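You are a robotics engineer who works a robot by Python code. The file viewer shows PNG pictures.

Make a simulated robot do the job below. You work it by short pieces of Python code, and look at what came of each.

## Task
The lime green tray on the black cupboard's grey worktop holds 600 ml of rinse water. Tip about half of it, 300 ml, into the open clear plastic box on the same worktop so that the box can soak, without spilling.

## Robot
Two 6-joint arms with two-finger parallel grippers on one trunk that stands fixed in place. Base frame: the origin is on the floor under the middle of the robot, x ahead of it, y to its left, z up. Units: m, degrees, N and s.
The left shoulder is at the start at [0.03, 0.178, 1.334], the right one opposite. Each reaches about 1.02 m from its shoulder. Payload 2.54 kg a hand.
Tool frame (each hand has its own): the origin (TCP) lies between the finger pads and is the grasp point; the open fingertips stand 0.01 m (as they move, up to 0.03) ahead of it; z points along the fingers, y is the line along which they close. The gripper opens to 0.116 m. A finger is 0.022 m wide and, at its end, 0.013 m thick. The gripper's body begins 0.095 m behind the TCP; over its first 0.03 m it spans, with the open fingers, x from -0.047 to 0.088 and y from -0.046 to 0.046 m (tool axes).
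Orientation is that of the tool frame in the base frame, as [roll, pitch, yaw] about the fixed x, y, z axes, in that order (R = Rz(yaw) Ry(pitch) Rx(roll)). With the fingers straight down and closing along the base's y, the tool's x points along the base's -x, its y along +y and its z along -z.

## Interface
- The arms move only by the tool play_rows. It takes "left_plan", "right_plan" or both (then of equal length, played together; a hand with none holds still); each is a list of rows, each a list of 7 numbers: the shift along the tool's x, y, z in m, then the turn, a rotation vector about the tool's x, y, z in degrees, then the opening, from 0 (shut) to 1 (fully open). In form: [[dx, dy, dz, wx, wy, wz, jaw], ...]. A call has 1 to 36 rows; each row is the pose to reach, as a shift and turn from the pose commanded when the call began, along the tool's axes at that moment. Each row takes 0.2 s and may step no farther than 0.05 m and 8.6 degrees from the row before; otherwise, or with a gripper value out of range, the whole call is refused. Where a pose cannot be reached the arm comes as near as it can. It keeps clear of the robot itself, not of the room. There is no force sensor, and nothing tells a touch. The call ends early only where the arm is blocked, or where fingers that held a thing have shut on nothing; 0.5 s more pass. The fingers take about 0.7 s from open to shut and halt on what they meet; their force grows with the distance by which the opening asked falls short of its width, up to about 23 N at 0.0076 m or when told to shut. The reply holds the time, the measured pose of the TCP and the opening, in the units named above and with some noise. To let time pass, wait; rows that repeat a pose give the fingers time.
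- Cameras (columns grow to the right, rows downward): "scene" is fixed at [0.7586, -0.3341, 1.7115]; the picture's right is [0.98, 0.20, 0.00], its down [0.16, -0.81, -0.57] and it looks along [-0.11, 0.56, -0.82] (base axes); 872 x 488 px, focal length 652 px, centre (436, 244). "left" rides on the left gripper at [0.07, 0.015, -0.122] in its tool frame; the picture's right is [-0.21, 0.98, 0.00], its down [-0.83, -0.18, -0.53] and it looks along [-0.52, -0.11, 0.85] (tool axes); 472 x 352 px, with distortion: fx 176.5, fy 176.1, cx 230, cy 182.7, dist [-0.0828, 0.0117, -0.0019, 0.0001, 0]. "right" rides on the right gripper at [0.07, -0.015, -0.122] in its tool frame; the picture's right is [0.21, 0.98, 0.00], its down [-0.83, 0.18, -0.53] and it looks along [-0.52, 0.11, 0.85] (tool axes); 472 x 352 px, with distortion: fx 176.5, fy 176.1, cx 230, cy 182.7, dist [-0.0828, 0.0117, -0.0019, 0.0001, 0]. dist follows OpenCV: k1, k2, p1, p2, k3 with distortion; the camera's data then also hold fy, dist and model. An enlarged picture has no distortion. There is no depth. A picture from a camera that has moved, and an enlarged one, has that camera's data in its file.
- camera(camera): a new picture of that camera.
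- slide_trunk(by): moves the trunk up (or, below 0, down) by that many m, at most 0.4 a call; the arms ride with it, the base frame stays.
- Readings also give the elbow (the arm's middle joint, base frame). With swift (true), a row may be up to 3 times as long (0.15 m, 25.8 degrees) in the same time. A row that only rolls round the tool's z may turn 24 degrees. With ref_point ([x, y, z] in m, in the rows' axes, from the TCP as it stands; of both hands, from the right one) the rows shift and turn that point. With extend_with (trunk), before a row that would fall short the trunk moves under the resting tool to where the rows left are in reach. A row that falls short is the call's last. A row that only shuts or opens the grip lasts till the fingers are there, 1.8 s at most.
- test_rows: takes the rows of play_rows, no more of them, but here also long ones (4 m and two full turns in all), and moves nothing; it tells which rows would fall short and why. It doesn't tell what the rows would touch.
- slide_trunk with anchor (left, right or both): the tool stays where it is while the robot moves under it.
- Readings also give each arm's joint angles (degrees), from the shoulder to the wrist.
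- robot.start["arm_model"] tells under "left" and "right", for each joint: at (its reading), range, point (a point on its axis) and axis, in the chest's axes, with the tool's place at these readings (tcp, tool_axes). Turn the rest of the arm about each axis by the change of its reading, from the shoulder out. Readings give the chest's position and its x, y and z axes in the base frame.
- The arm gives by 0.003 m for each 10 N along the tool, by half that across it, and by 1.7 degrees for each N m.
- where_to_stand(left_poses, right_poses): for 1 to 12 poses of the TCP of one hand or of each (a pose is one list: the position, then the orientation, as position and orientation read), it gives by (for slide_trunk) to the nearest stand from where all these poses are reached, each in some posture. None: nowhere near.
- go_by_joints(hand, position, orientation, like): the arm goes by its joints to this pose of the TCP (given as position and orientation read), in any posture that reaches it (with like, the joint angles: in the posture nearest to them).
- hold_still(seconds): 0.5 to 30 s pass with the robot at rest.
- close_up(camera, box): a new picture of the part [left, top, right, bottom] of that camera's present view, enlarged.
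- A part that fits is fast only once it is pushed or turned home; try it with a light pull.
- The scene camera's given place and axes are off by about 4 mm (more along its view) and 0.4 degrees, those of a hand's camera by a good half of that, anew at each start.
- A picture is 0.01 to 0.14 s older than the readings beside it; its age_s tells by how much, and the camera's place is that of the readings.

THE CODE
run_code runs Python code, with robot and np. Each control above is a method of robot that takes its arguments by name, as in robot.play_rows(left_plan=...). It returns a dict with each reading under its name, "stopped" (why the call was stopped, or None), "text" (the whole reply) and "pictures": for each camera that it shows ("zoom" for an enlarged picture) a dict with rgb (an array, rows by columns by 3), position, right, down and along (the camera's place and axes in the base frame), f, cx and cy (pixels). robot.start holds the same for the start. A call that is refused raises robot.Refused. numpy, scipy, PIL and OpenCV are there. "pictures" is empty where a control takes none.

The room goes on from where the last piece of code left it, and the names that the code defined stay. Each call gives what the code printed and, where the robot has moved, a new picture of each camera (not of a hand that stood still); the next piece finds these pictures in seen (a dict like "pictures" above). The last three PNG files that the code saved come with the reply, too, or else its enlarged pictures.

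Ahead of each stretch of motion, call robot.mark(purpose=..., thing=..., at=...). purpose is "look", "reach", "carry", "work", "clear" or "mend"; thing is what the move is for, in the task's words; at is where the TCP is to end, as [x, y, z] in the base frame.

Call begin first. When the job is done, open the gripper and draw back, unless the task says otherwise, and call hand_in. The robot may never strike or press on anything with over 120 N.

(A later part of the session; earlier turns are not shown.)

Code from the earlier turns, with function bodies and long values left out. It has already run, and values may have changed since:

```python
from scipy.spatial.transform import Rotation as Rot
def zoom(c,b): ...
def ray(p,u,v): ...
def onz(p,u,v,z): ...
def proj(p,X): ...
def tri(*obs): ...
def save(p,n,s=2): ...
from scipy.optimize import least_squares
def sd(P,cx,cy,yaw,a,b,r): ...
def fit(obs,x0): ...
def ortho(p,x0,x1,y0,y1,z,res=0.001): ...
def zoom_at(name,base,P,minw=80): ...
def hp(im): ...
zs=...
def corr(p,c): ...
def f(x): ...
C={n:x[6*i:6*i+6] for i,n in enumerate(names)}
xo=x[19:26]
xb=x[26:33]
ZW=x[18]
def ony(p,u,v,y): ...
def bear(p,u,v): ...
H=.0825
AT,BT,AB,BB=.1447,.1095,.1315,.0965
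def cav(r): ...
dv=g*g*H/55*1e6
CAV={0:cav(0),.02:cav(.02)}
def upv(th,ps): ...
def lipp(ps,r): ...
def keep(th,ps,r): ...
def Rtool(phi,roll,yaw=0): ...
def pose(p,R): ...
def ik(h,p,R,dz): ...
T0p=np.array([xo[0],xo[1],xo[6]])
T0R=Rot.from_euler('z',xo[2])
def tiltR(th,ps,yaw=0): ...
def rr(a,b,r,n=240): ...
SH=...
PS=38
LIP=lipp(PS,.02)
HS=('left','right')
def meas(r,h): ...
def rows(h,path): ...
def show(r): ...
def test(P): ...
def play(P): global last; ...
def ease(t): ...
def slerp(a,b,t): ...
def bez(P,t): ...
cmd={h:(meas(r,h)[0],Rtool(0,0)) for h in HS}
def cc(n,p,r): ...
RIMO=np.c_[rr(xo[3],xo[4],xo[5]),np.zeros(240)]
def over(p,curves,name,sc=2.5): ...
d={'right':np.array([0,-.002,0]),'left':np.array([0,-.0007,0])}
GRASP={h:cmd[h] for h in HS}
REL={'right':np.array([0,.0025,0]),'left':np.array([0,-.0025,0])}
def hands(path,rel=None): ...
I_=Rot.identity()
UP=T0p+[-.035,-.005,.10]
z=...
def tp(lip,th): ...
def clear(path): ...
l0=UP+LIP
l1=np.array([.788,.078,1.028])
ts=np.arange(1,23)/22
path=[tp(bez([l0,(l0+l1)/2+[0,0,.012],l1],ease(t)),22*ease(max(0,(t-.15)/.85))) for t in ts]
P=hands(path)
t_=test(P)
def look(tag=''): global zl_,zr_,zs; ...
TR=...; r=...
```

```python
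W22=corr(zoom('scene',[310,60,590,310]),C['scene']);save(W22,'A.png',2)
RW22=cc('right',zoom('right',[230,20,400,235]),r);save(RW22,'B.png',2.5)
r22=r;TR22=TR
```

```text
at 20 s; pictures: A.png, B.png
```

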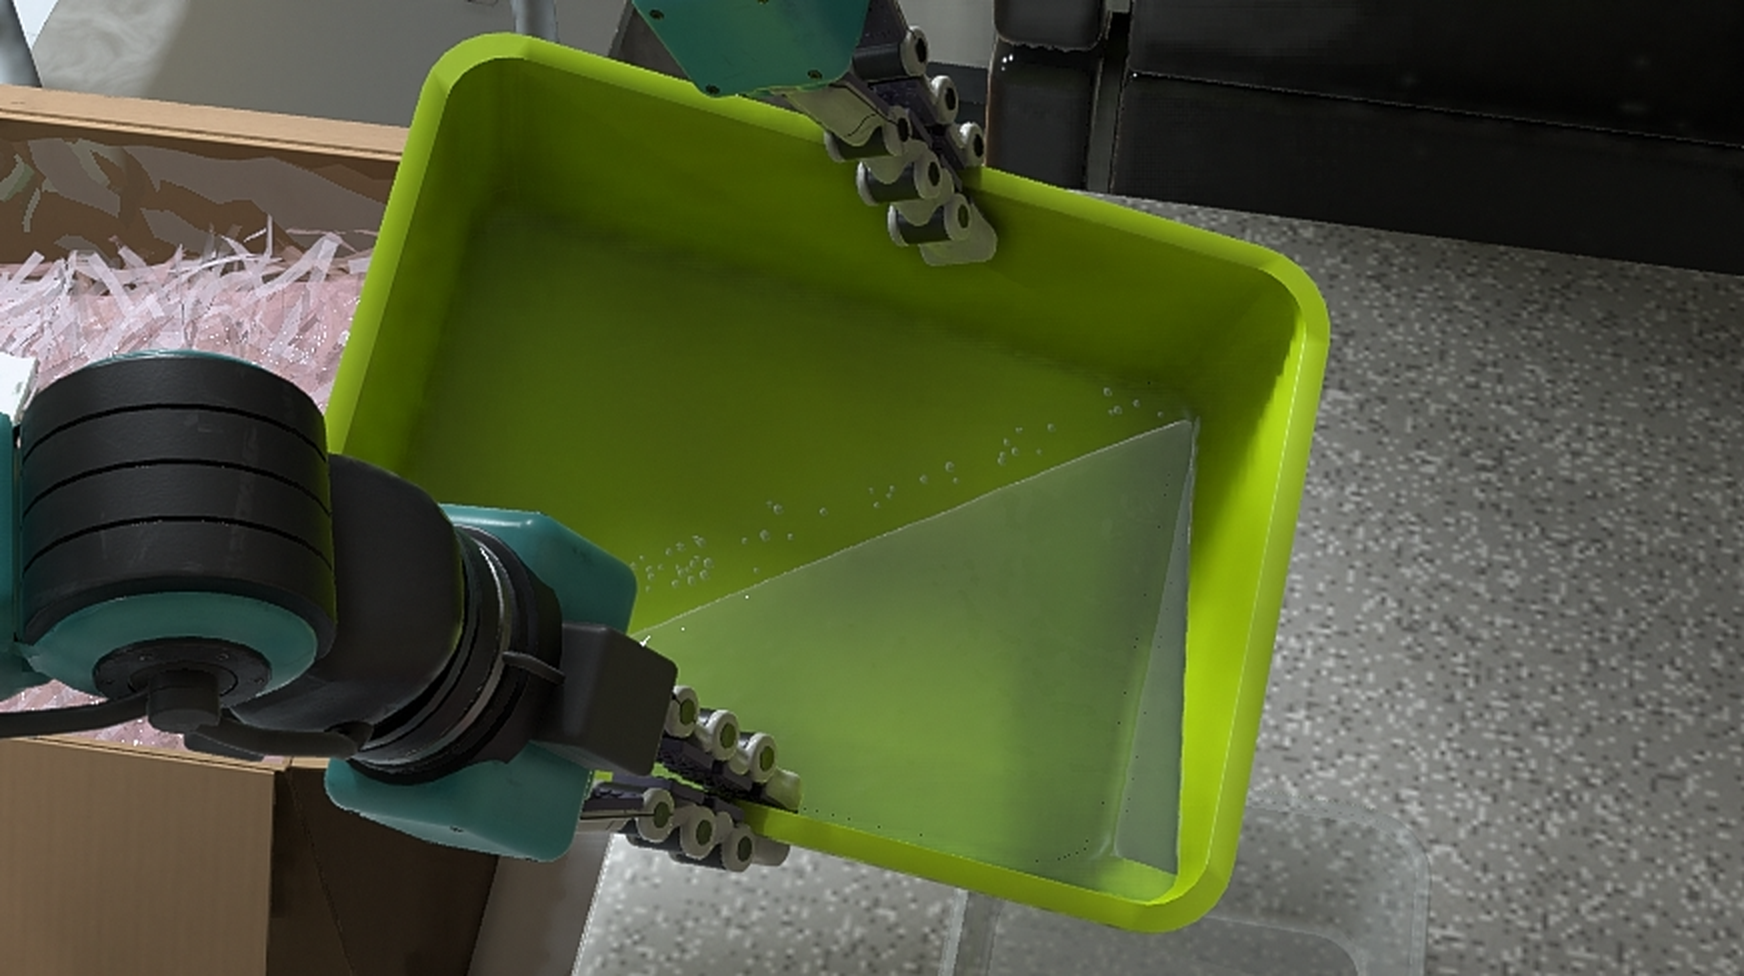

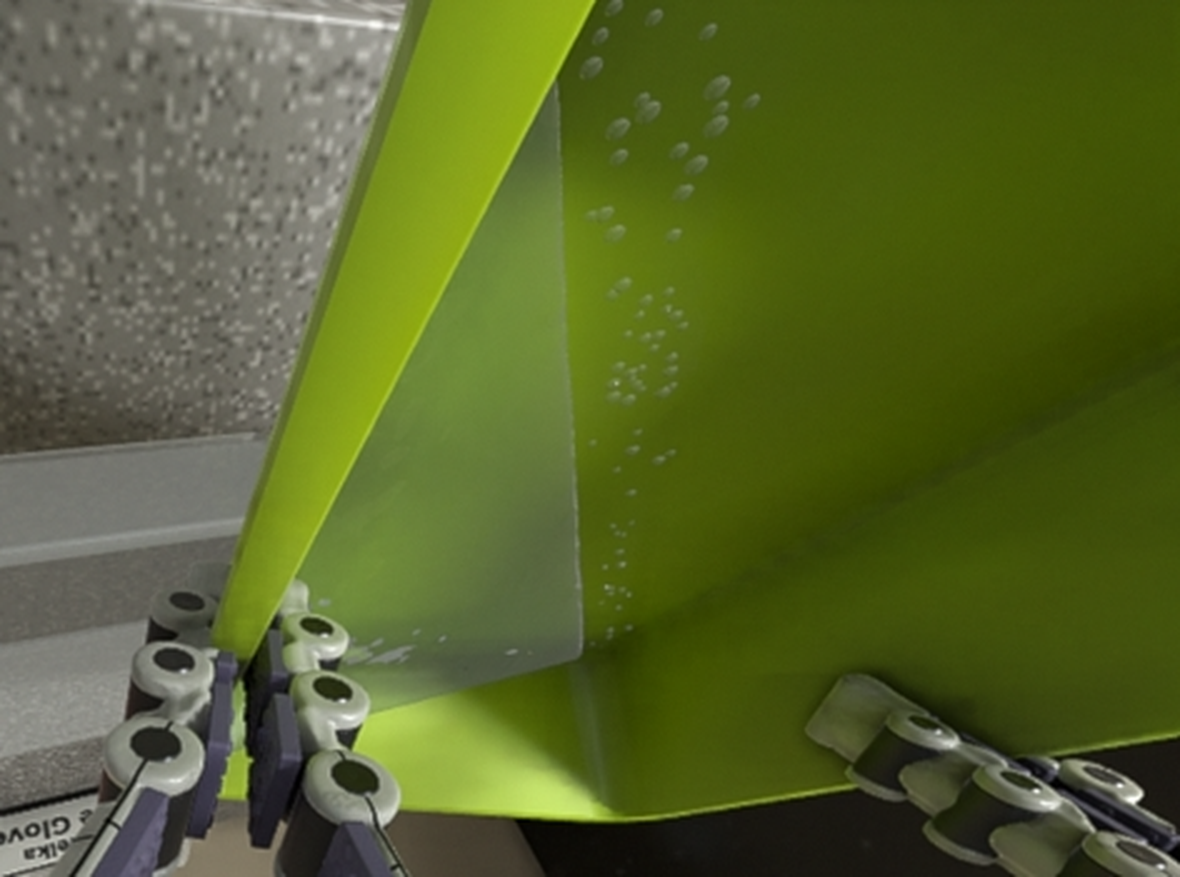

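```python
def intray(p,u,v,T,z):
    o,d=ray(p,u,v);o=T[1].inv().apply(o-T[0]);d=T[1].inv().apply(d);return o+d*(z-o[2])/d[2]
def fitT(p,pts,T):
    def mk(x):return (T[0]+x[:3],Rot.from_rotvec(x[3:])*T[1]*T0R)
    def f(x):
        Q=np.array([intray(p,u,v,mk(x),0) for u,v in pts]);return np.r_[sd(Q,0,0,0,xo[3],xo[4]+.0004,xo[5])/.0005,x[:3]/.003,x[3:]/.008]
    q=least_squares(f,np.zeros(6));print('fit',q.x[:3],np.degrees(q.x[3:]),np.abs(q.fun).max());return mk(q.x)
def vol(p,pts,T):
    u_=T[1].inv().apply([0,0,1.]);Q=np.array([intray(p,u,v,T,-H) for u,v in pts]);h=Q@u_
    print('tilt',np.degrees(np.arccos(u_[2])).round(2),'pts',Q[:,:2].tolist().__class__ and Q[:,:2].ravel(),'level below lip',LIP@u_-h,'vol',[round((CAV[k]@u_<h.mean()).sum()*dv) for k in CAV])
rim=[(u/2,v/2) for u,v in[(520,34),(660,74),(1000,172),(1270,251),(1315,283),(1330,335),(1280,610),(1229,880),(1200,920),(1130,932),(960,885),(800,846),(328,410),(380,230),(430,75),(465,42)]]
T22=fitT(W22,rim,TR22)
vol(W22,[(u/2,v/2) for u,v in[(650,629),(800,568),(1000,490),(1180,422)]],T22)
vol(RW22,[(u/2.5,v/2.5) for u,v in[(558,100),(565,300),(575,500),(581,640)]],T22)
print('lip',T22[0]+T22[1].apply(LIP))
```

```text
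fit [-0.0008  0.0001 -0.0042] [ 0.4856  0.0365 -0.4652] 1.4028246468299026
tilt 22.41 pts [-0.0384 -0.0393  0.0064 -0.004   0.0688  0.0437  0.1275  0.0876] level below lip [0.0159 0.0155 0.0153 0.0154] vol [521, 515]
tilt 22.41 pts [-0.0768 -0.0712 -0.0431 -0.046   0.0223  0.0039  0.1231  0.0803] level below lip [0.0168 0.0169 0.0167 0.0166] vol [488, 482]
lip [0.7869 0.0781 1.023 ]
at 20 s; pictures: none, as the robot has not moved
```

```python
def onwall(p,u,v,T):
    o,d=ray(p,u,v);o=T[1].inv().apply(o-T[0]);d=T[1].inv().apply(d);n=np.array([1,0,-(AT-AB)/H]);return o+d*(AT-n@o)/(n@d)
u_=T22[1].inv().apply([0,0,1.])
for u,v in[(1197,430),(1190,560),(1184,700),(1178,870)]:
    Q=onwall(W22,u/2,v/2,T22);print(Q,(LIP-Q)@u_)
# tray as held by the right hand
def heldT(r):
    p,R=meas(r,'right');pg=np.array([0.791,0.2293,0.9491]);Rg=Rot.from_rotvec([.94,.27,.04],degrees=True)*GRASP['right'][1]
    D=R*Rg.inv();return (p+D.apply(T0p+[0,-.0015,0]-pg),D*T0R)
Th=heldT(r22);print(Th[0]-TR22[0],(Th[1]*TR22[1].inv()).as_rotvec(degrees=True))
vol(RW22,[(u/2.5,v/2.5) for u,v in[(558,100),(565,300),(575,500),(581,640)]],Th)
u_=Th[1].inv().apply([0,0,1.])
for u,v in[(572,657),(470,686),(375,713)]:
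    Q=onwall(RW22,u/2.5,v/2.5,Th);print(Q,(LIP-Q)@u_)
print('tip',[T22[1].inv().apply(q-T22[0]) if i==0 else q for i,q in enumerate(tri((W22,1194/2,420/2),(RW22,581/2.5,654/2.5)))])
W22b=corr(zoom('scene',[310,60,590,310]),C['scene']);save(W22b,'A.png',2)
K22=corr(zoom('scene',[440,220,580,305]),C['scene']);save(K22,'B.png',1.5)
LW22=cc('left',zoom('left',[0,50,230,230]),r);save(LW22,'C.png',2.5)
```

```text
[ 0.1326  0.0833 -0.0758] 0.011669972515478627
[ 0.1352  0.028  -0.0593] 0.013839769997820868
[ 0.1381 -0.0277 -0.0415] 0.014994008679840144
[ 0.1414 -0.0903 -0.0205] 0.015467967431190721
[ 0.0009 -0.0008 -0.0014] [ 0.066  -0.184  -0.1576]
tilt 21.94 pts [-0.0796 -0.0722 -0.0467 -0.0477  0.0172  0.0011  0.1163  0.0763] level below lip [0.0175 0.0177 0.0177 0.018 ] vol [486, 480]
[ 0.1319  0.0823 -0.0802] 0.01767351794540004
[ 0.135   0.0262 -0.0609] 0.0170617691317534
[ 0.1376 -0.0223 -0.0442] 0.01653703334246729
tip [array([ 0.132 ,  0.0874, -0.0792]), [0.0009, 0.0009]]
at 20 s; pictures: A.png, B.png, C.png
```

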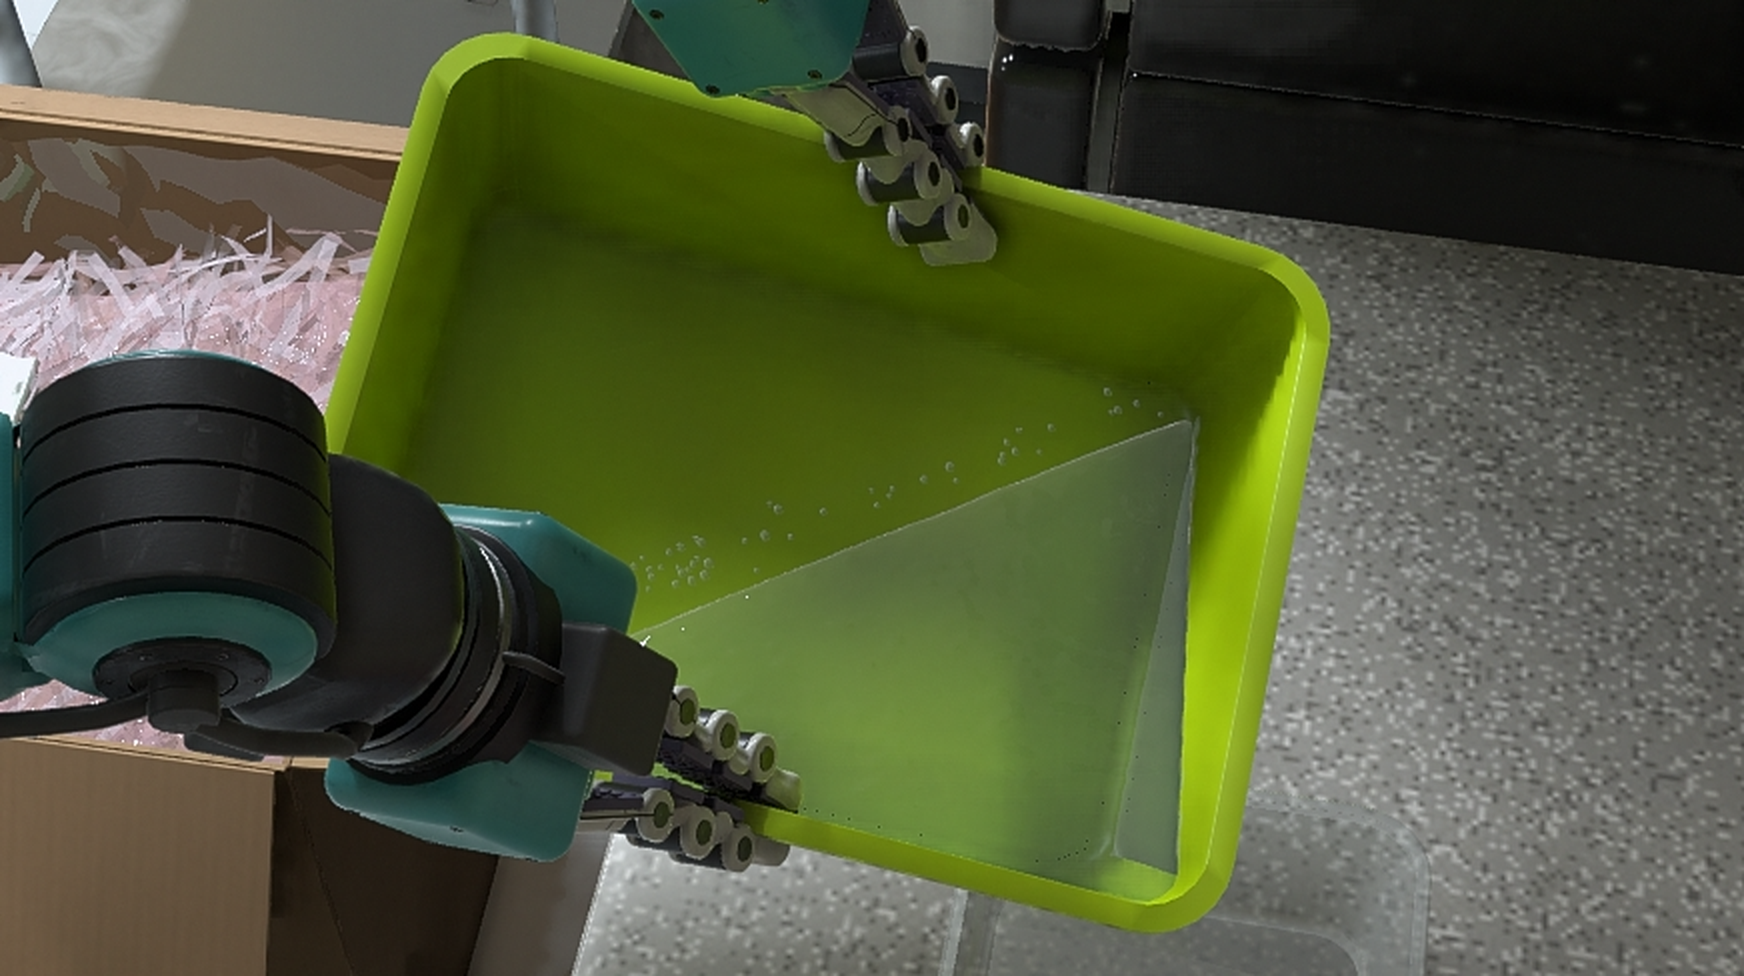

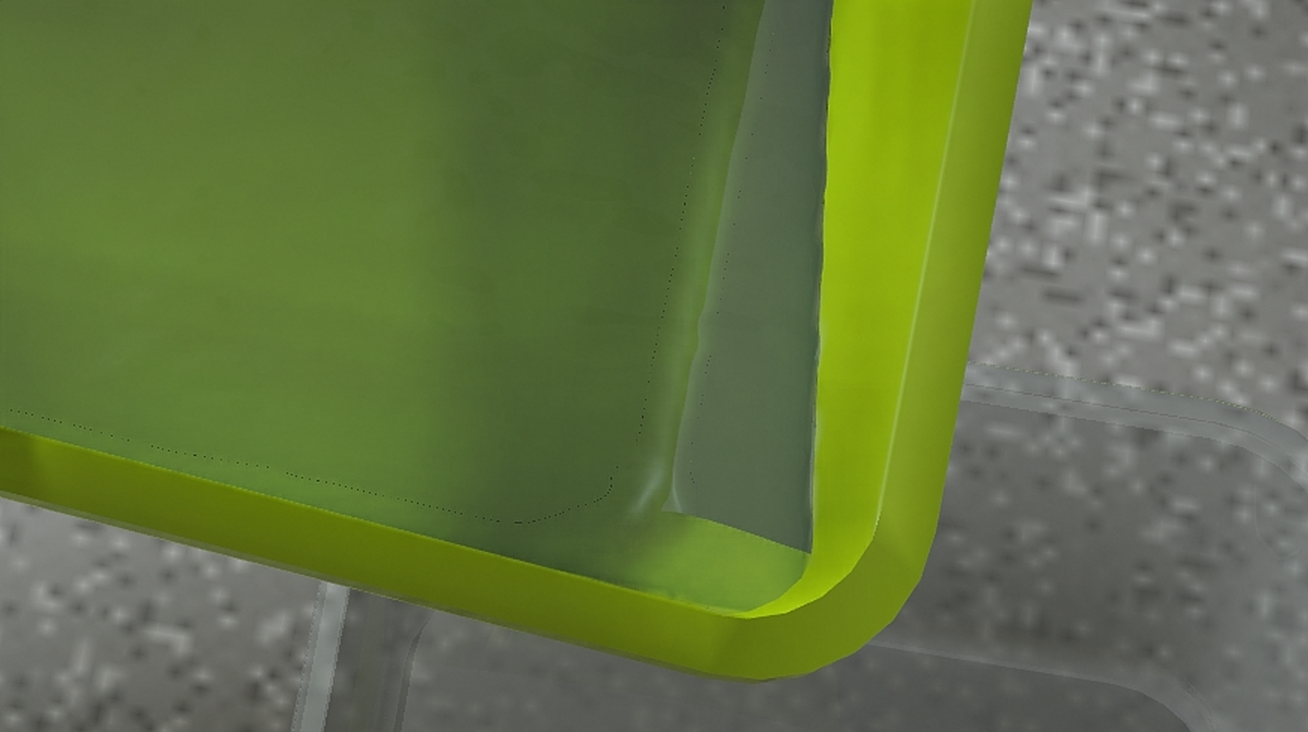

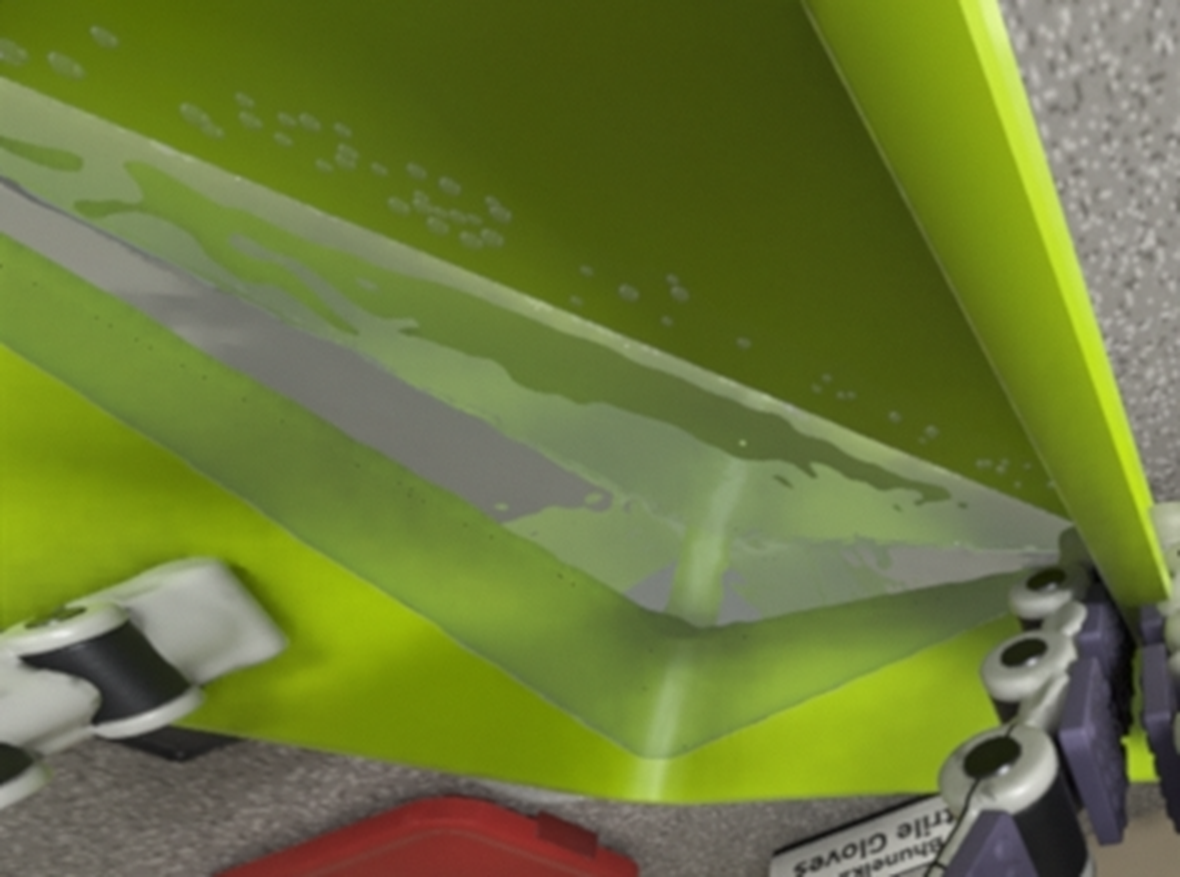

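```python
from scipy.interpolate import PchipInterpolator
def lipat(th):return l1+np.array([0,0,-.008])*min(1.3,(th-22)/11)
ths=PchipInterpolator([-1,0,6,12,28,32,33],[22,22,25.6,27.7,32.3,33,33])(np.arange(1,33))
path=[tp(lipat(t),t) for t in ths];print(clear(path).min())
P=hands(path);t_=test(P);print(t_)
if 'every row' in t_:
    robot.mark(purpose='work',thing='lime green tray',at=list(map(float,P['right'][-1][0])))
    r=play(P);TR=path[-1]
    save(zoom('scene',[420,230,640,450]),'A.png',1.5)
```

```text
0.017087322673389083
every row is in reach
t 26.7 stopped None chest [0.0064, -0.0002, 1.1827]
left [0.6901 0.2625 1.1455] err [-0.0007 -0.0034 -0.0002] [-0.81 -0.1   0.69] w 0.0035 [0.6, 30.5, 0.0, 111.4, -19.3, 72.7, -2.8]
right [0.6511 0.0649 1.0561] err [-0.0029 -0.0002  0.0008] [ 1.23  0.16 -0.32] w 0.0034 [-13.4, 35.7, 0.0, 129.8, 24.8, 66.0, 19.4]
at 28 s; pictures: scene, right, left, A.png
```

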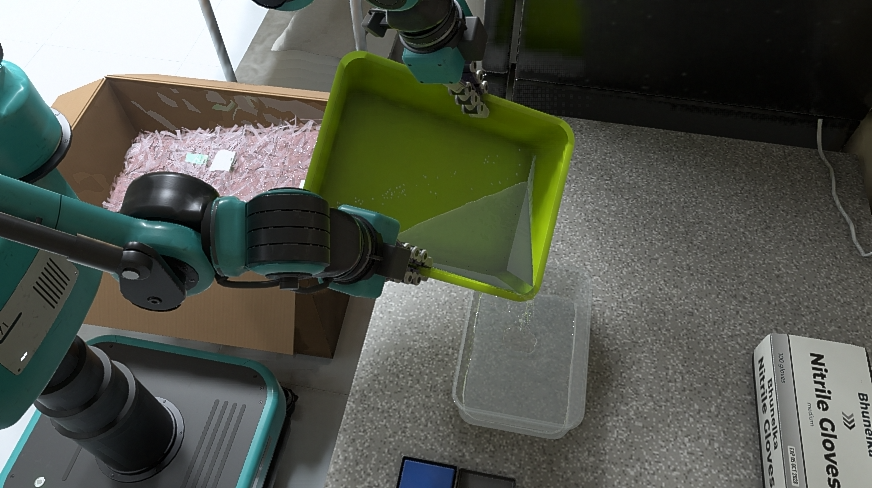

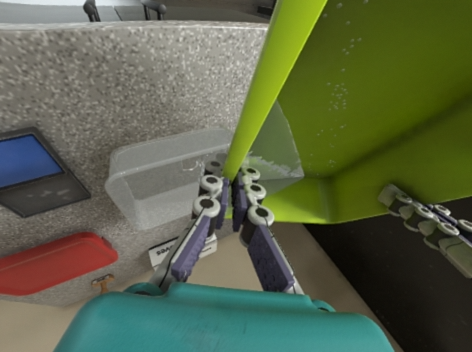

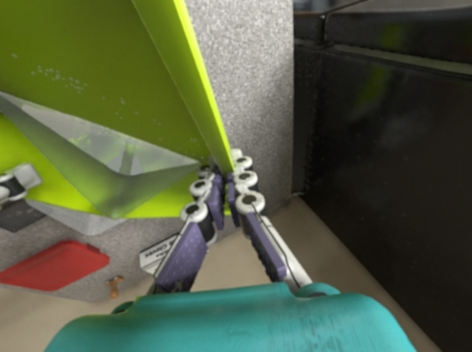

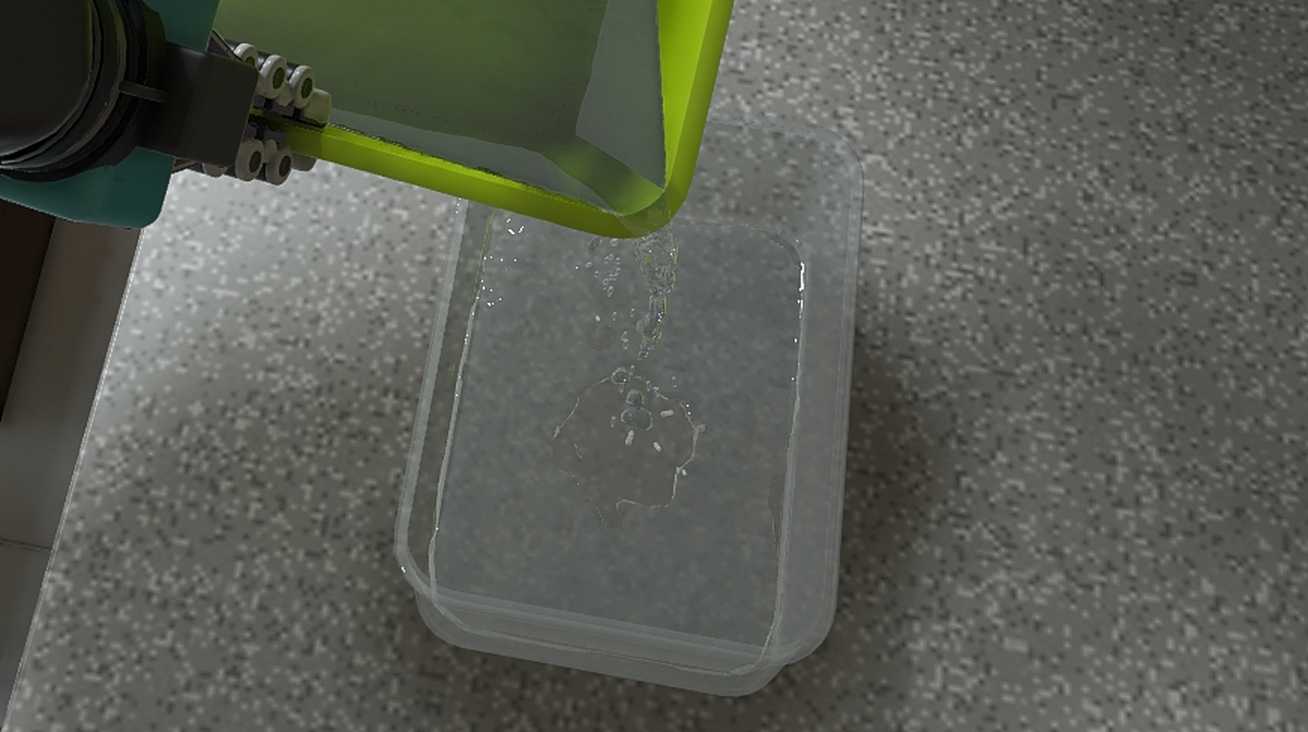

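```python
W33=corr(zoom('scene',[310,60,590,310]),C['scene']);save(W33,'A.png',2)
RW33=cc('right',zoom('right',[230,20,400,235]),r);save(RW33,'B.png',2.5)
B33=corr(zoom('scene',[420,230,640,450]),C['scene']);save(B33,'C.png',1.5)
r33=r;TR33=TR
```

```text
at 34 s; pictures: A.png, B.png, C.png
```

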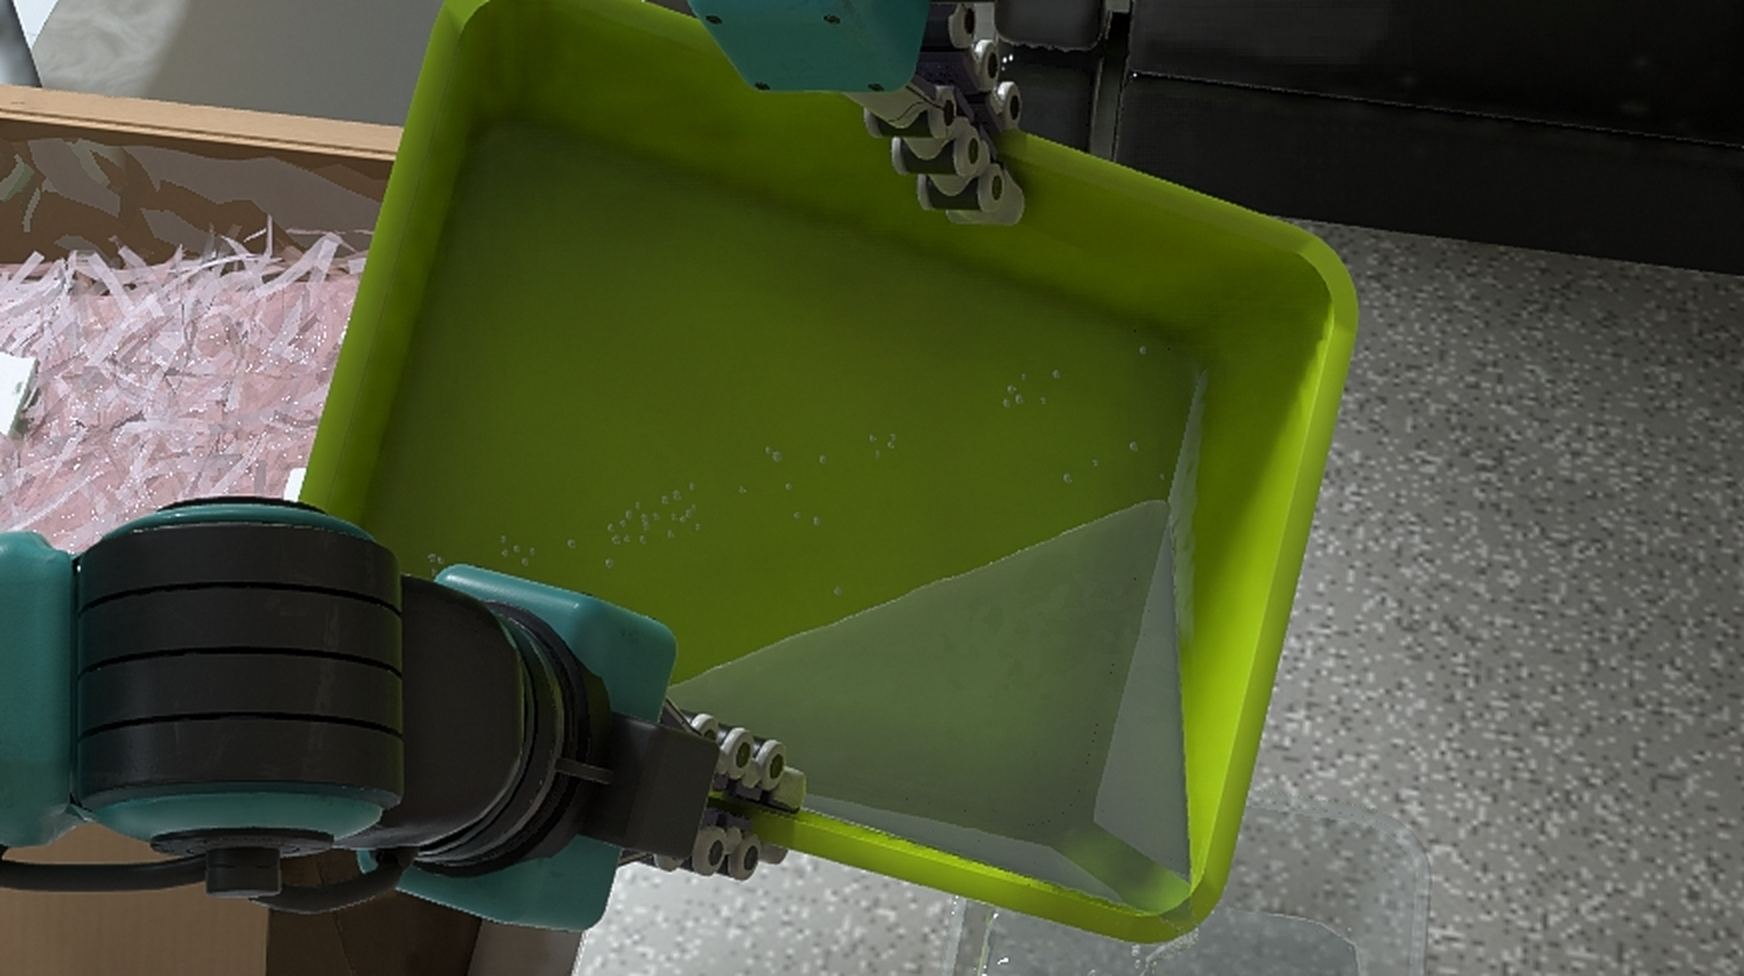

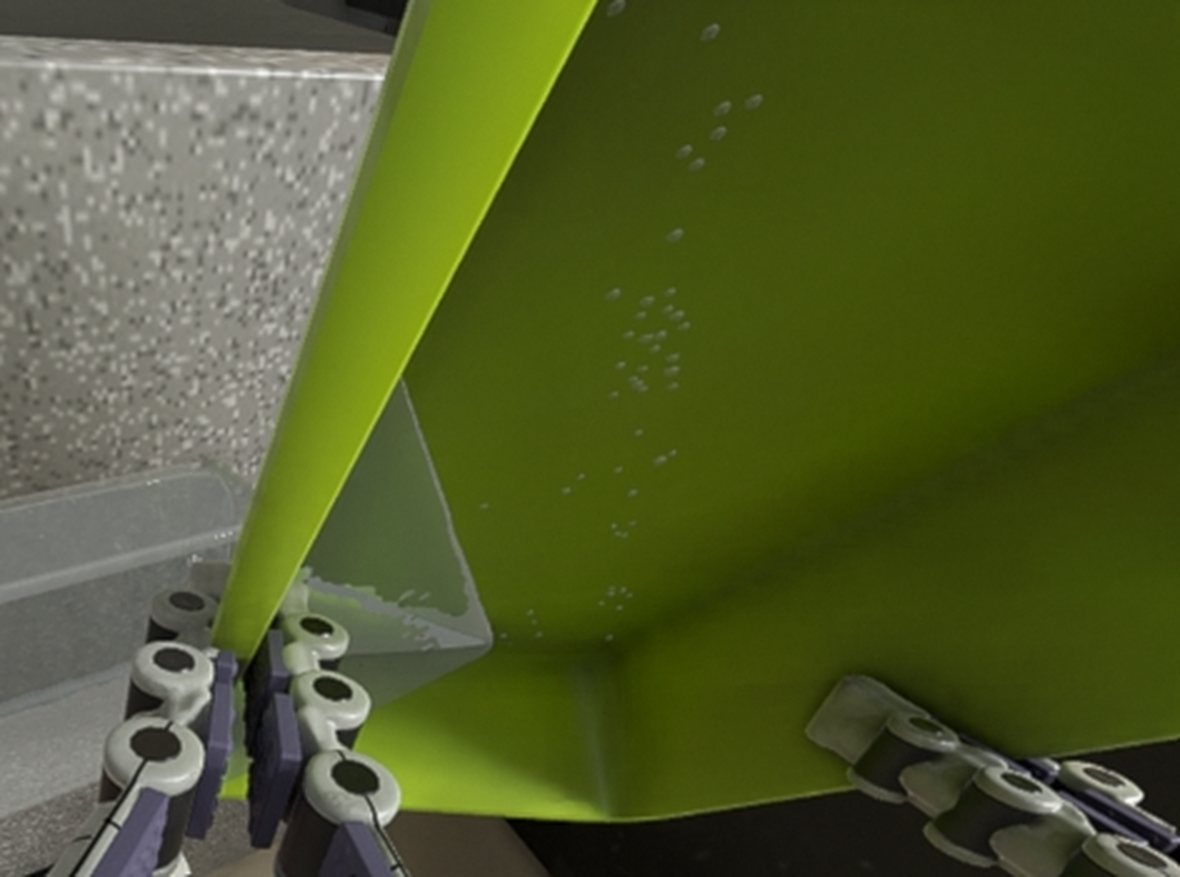

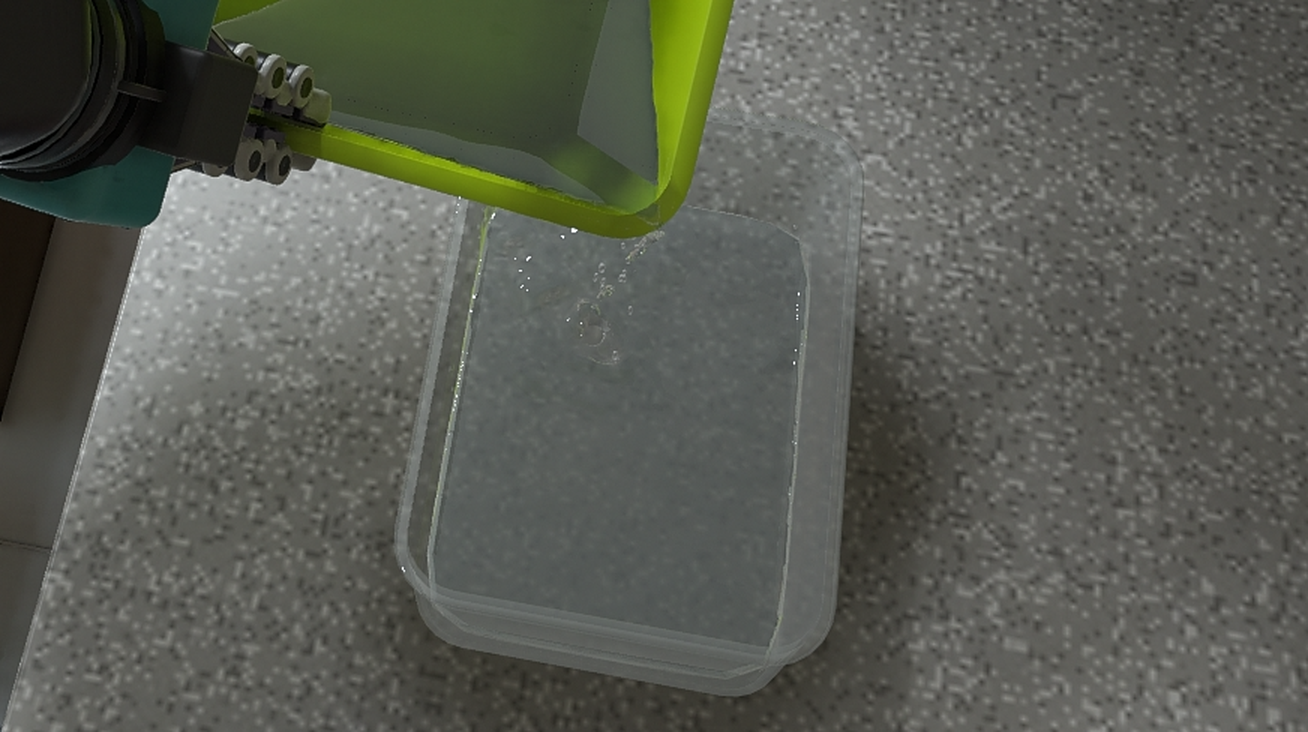

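```python
rim=[(u/2,v/2) for u,v in[(660,3),(1040,138),(1180,187),(1305,231),(1345,267),(1358,325),(1292,610),(1224,895),(1192,933),(1130,941),(960,893),(800,848),(302,490),(370,252),(435,25)]]
T33=fitT(W33,rim,TR33)
vol(W33,[(u/2,v/2) for u,v in[(680,683),(800,634),(950,577),(1140,503)]],T33)
vol(RW33,[(u/2.5,v/2.5) for u,v in[(404,382),(432,465),(460,545),(488,625)]],heldT(r33))
# box: water edge on the far (+y) wall against the dry floor edge
for nm,p,pts in(('dry',zs,[(720,401),(770,409)]),('wet',B33,[(700,210),(745,217)])):
    for u,v in pts:
        print(nm,[(dz,onz(p,u/1.5,v/1.5,ZW+dz)[:2]) for dz in(.002,.008,.012)])
B33b=corr(zoom('scene',[470,255,610,335]),C['scene']);save(B33b,'C.png',1.5)
W33b=corr(zoom('scene',[310,60,590,310]),C['scene']);save(W33b,'A.png',2)
```

```text
fit [-0.001   0.0003 -0.0033] [-0.1123  0.3564  0.0339] 1.0993970660840868
tilt 33.13 pts [-0.0176 -0.0684  0.0175 -0.0411  0.0632 -0.0073  0.1232  0.0379] level below lip [0.0008 0.001  0.0021 0.0031] vol [377, 370]
tilt 33.17 pts [-0.0165 -0.0712  0.012  -0.0501  0.0514 -0.0205  0.1123  0.0252] level below lip [0.0034 0.0037 0.0038 0.0041] vol [343, 337]
dry [(0.002, array([0.8126, 0.1619])), (0.008, array([0.8122, 0.1583])), (0.012, array([0.812 , 0.1559]))]
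dry [(0.002, array([0.8355, 0.1621])), (0.008, array([0.8349, 0.1585])), (0.012, array([0.8346, 0.1561]))]
wet [(0.002, array([0.8166, 0.1677])), (0.008, array([0.8161, 0.164 ])), (0.012, array([0.8159, 0.1616]))]
wet [(0.002, array([0.8363, 0.1679])), (0.008, array([0.8357, 0.1642])), (0.012, array([0.8353, 0.1618]))]
at 38 s; pictures: C.png, A.png
```

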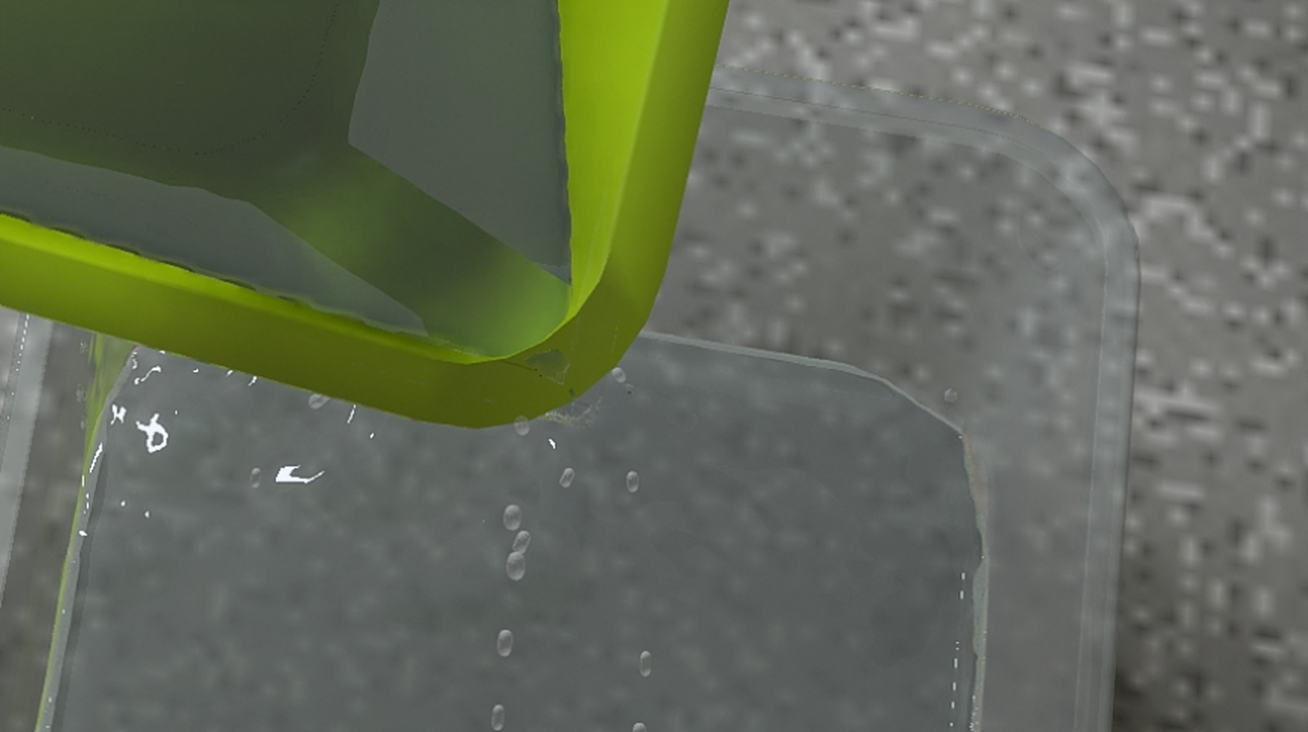

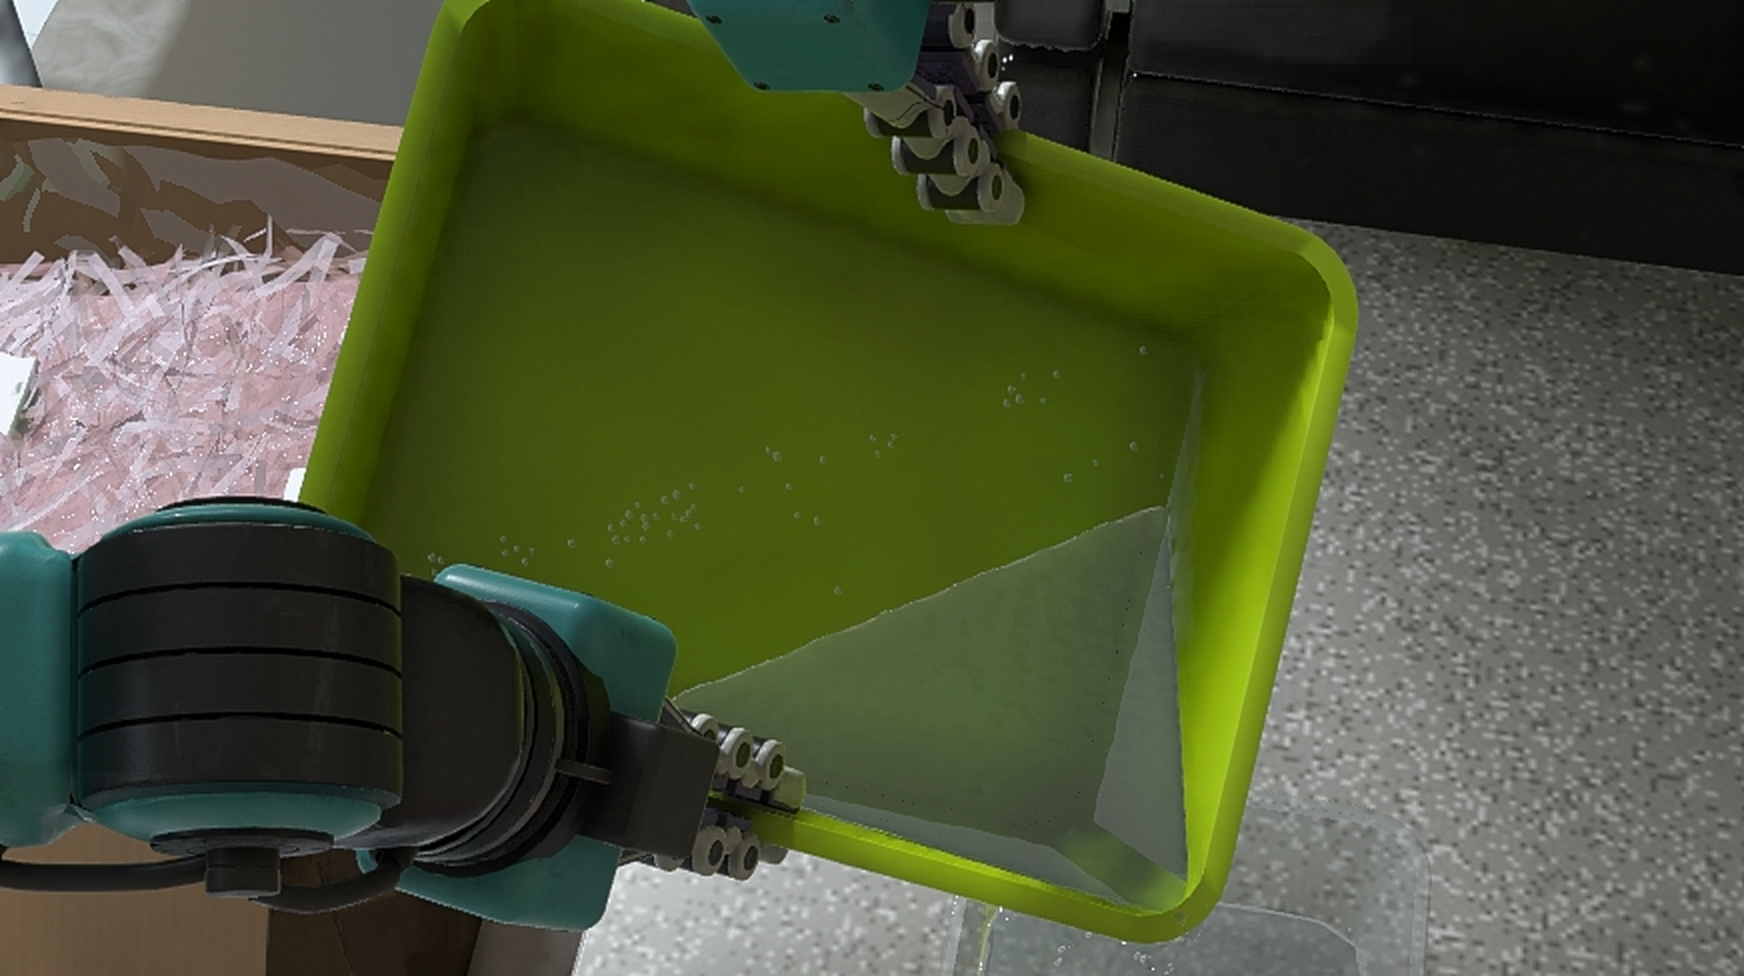

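```python
from scipy.ndimage import map_coordinates,gaussian_filter1d
def autoV(p,T):
    ps=np.radians(PS);n=np.array([-np.sin(ps),np.cos(ps),0]);t=np.array([np.cos(ps),np.sin(ps),0]);c=np.array([AB,-BB,-H])
    ss=np.arange(.07,.17,.0003);im=p['rgb'][:,:,2].astype(float);o=[]
    for a in np.linspace(-.04,.04,17):
        uv=proj(p,T[1].apply(c+a*t+ss[:,None]*n)+T[0]);b=gaussian_filter1d(map_coordinates(im,[uv[:,1],uv[:,0]],order=1),2.5,order=1);o.append(ss[b.argmin()])
    sm=np.median(o);u_=T[1].inv().apply([0,0,1.])
    return float((CAV[0]@u_<(c+sm*n)@u_).sum()*dv),round(sm,4)
chk=[autoV(W22,T22),autoV(W33,T33),autoV(W33b,T33)];print(chk);KV=600/chk[0][0]
def adj(T):return (T[0]+T33[0]-TR33[0],T33[1]*TR33[1].inv()*T[1])
TH=37.2
path=[tp(lipat(t),t) for t in 33+(TH-33)*ease(np.arange(1,13)/12)]
back=[tp(lipat(t),t) for t in TH+(22-TH)*ease(np.arange(1,13)/12)]
if 490<chk[0][0]<550 and 340<chk[2][0]<375:
    P=hands(path);robot.mark(purpose='work',thing='lime green tray',at=list(map(float,P['right'][-1][0])))
    r=play(P);TR=path[-1]
    for i in range(14):
        q=robot.close_up(camera='scene',box=[310,60,590,310]);W37=corr(q['pictures']['zoom'],C['scene']);v=autoV(W37,adj(TR));print(q.get('t'),v,v[0]*KV)
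        if v[0]*KV<315:break
    P=hands(back);robot.mark(purpose='work',thing='lime green tray',at=list(map(float,P['right'][-1][0])))
    r=play(P);TR=back[-1]
```

```text
[(534.9780000000001, np.float64(0.1504)), (376.434, np.float64(0.1129)), (347.22, np.float64(0.1099))]
t 41.7 stopped None chest [0.0064, -0.0003, 1.1827]
left [0.6958 0.2552 1.1586] err [-0.001  -0.003   0.0004] [-0.76 -0.19  0.53] w 0.0035 [-1.3, 32.3, 0.0, 108.2, -22.9, 75.7, -2.1]
right [0.6549 0.0652 1.059 ] err [-0.0008  0.0023  0.0009] [ 1.09 -0.05 -0.32] w 0.0039 [-11.8, 36.7, 0.0, 129.0, 28.8, 68.2, 18.7]
None (331.584, np.float64(0.1018)) 371.8851990175296
None (317.31600000000003, np.float64(0.1003)) 355.88304565795227
None (306.168, np.float64(0.0991)) 343.380101611655
None (295.212, np.float64(0.0979)) 331.0924935230981
None (289.902, np.float64(0.0973)) 325.1371084418424
None (289.902, np.float64(0.0973)) 325.1371084418424
None (281.952, np.float64(0.0964)) 316.22085394165737
None (281.952, np.float64(0.0964)) 316.22085394165737
None (276.75, np.float64(0.0958)) 310.3865953366306
t 49.8 stopped None chest [0.0059, -0.0, 1.1827]
left [0.6776 0.2778 1.1142] err [-0.0008 -0.004   0.0025] [-0.72  0.03  0.27] w 0.0035 [5.7, 27.7, 0.0, 119.4, -9.0, 65.3, -6.9]
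right [0.6478 0.0696 1.0505] err [-0.0028  0.0002  0.0016] [ 1.2   0.   -0.37] w 0.0039 [-17.7, 33.8, 0.0, 131.6, 13.1, 60.6, 22.8]
at 50 s; pictures: scene, right, left, 120_zoom.png, 121_zoom.png, 122_zoom.png
```

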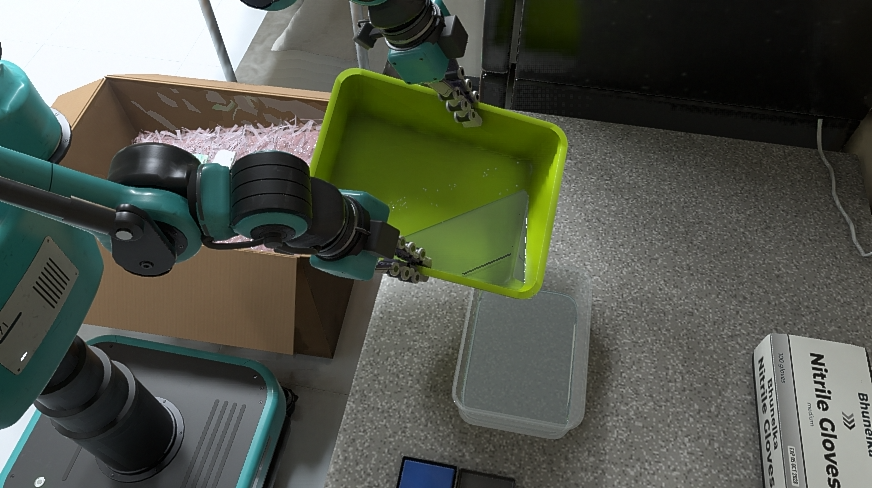

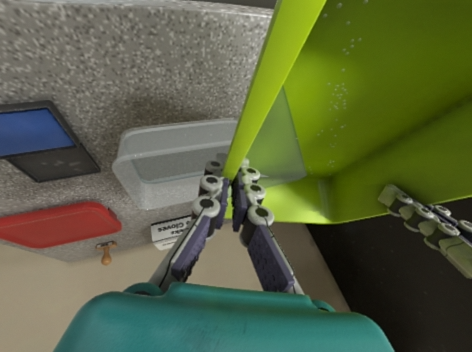

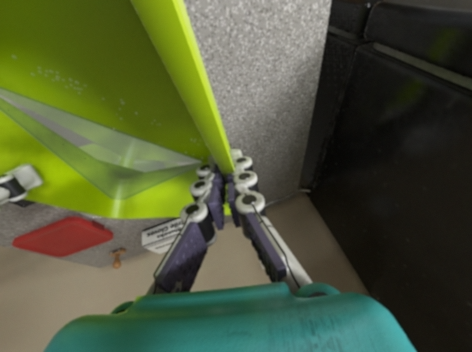

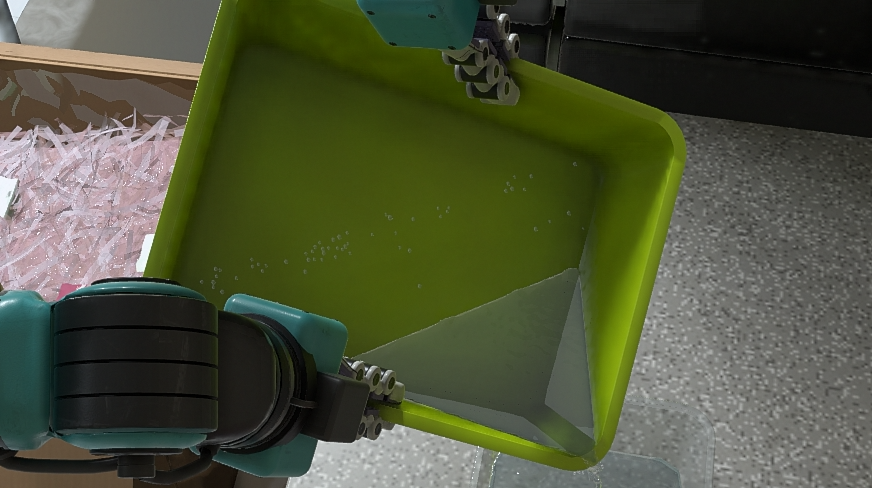

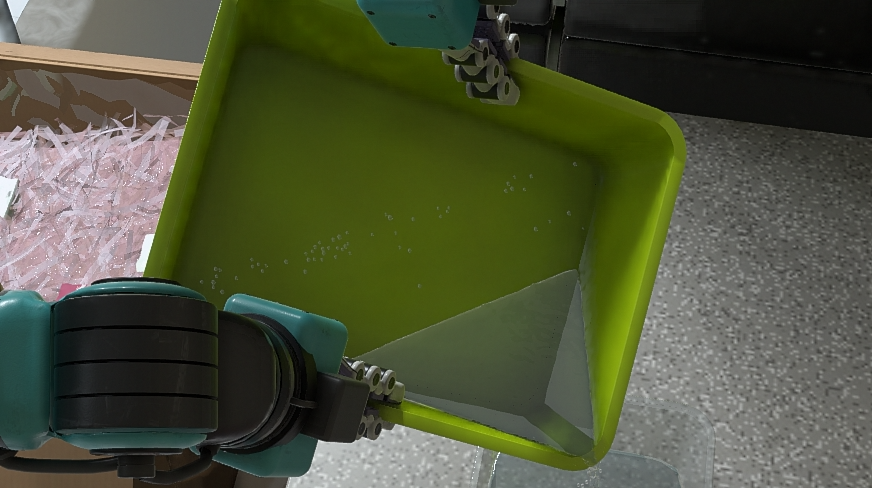

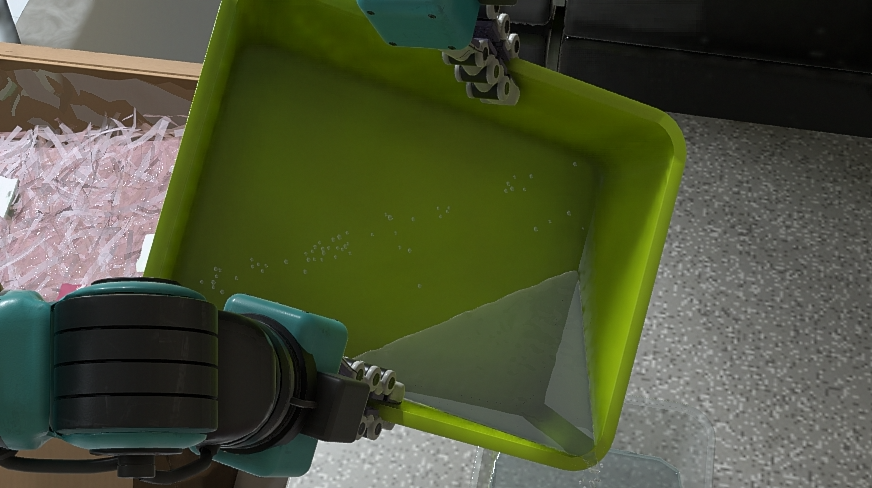

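```python
WE=corr(zoom('scene',[310,60,590,310]),C['scene']);save(WE,'A.png',2)
v=autoV(WE,T22);print(v,v[0]*KV,'offset calibration',600*((v[1]+.006)/(.1504+.006))**3)
BE=corr(zoom('scene',[470,255,610,335]),C['scene']);save(BE,'B.png',1.5)
RE=cc('right',zoom('right',[105,110,235,215]),r);save(RE,'C.png',2.5)
```

```text
(295.428, np.float64(0.1234)) 331.33474647555596 offset calibration 339.81600762279845
at 50 s; pictures: A.png, B.png, C.png
```

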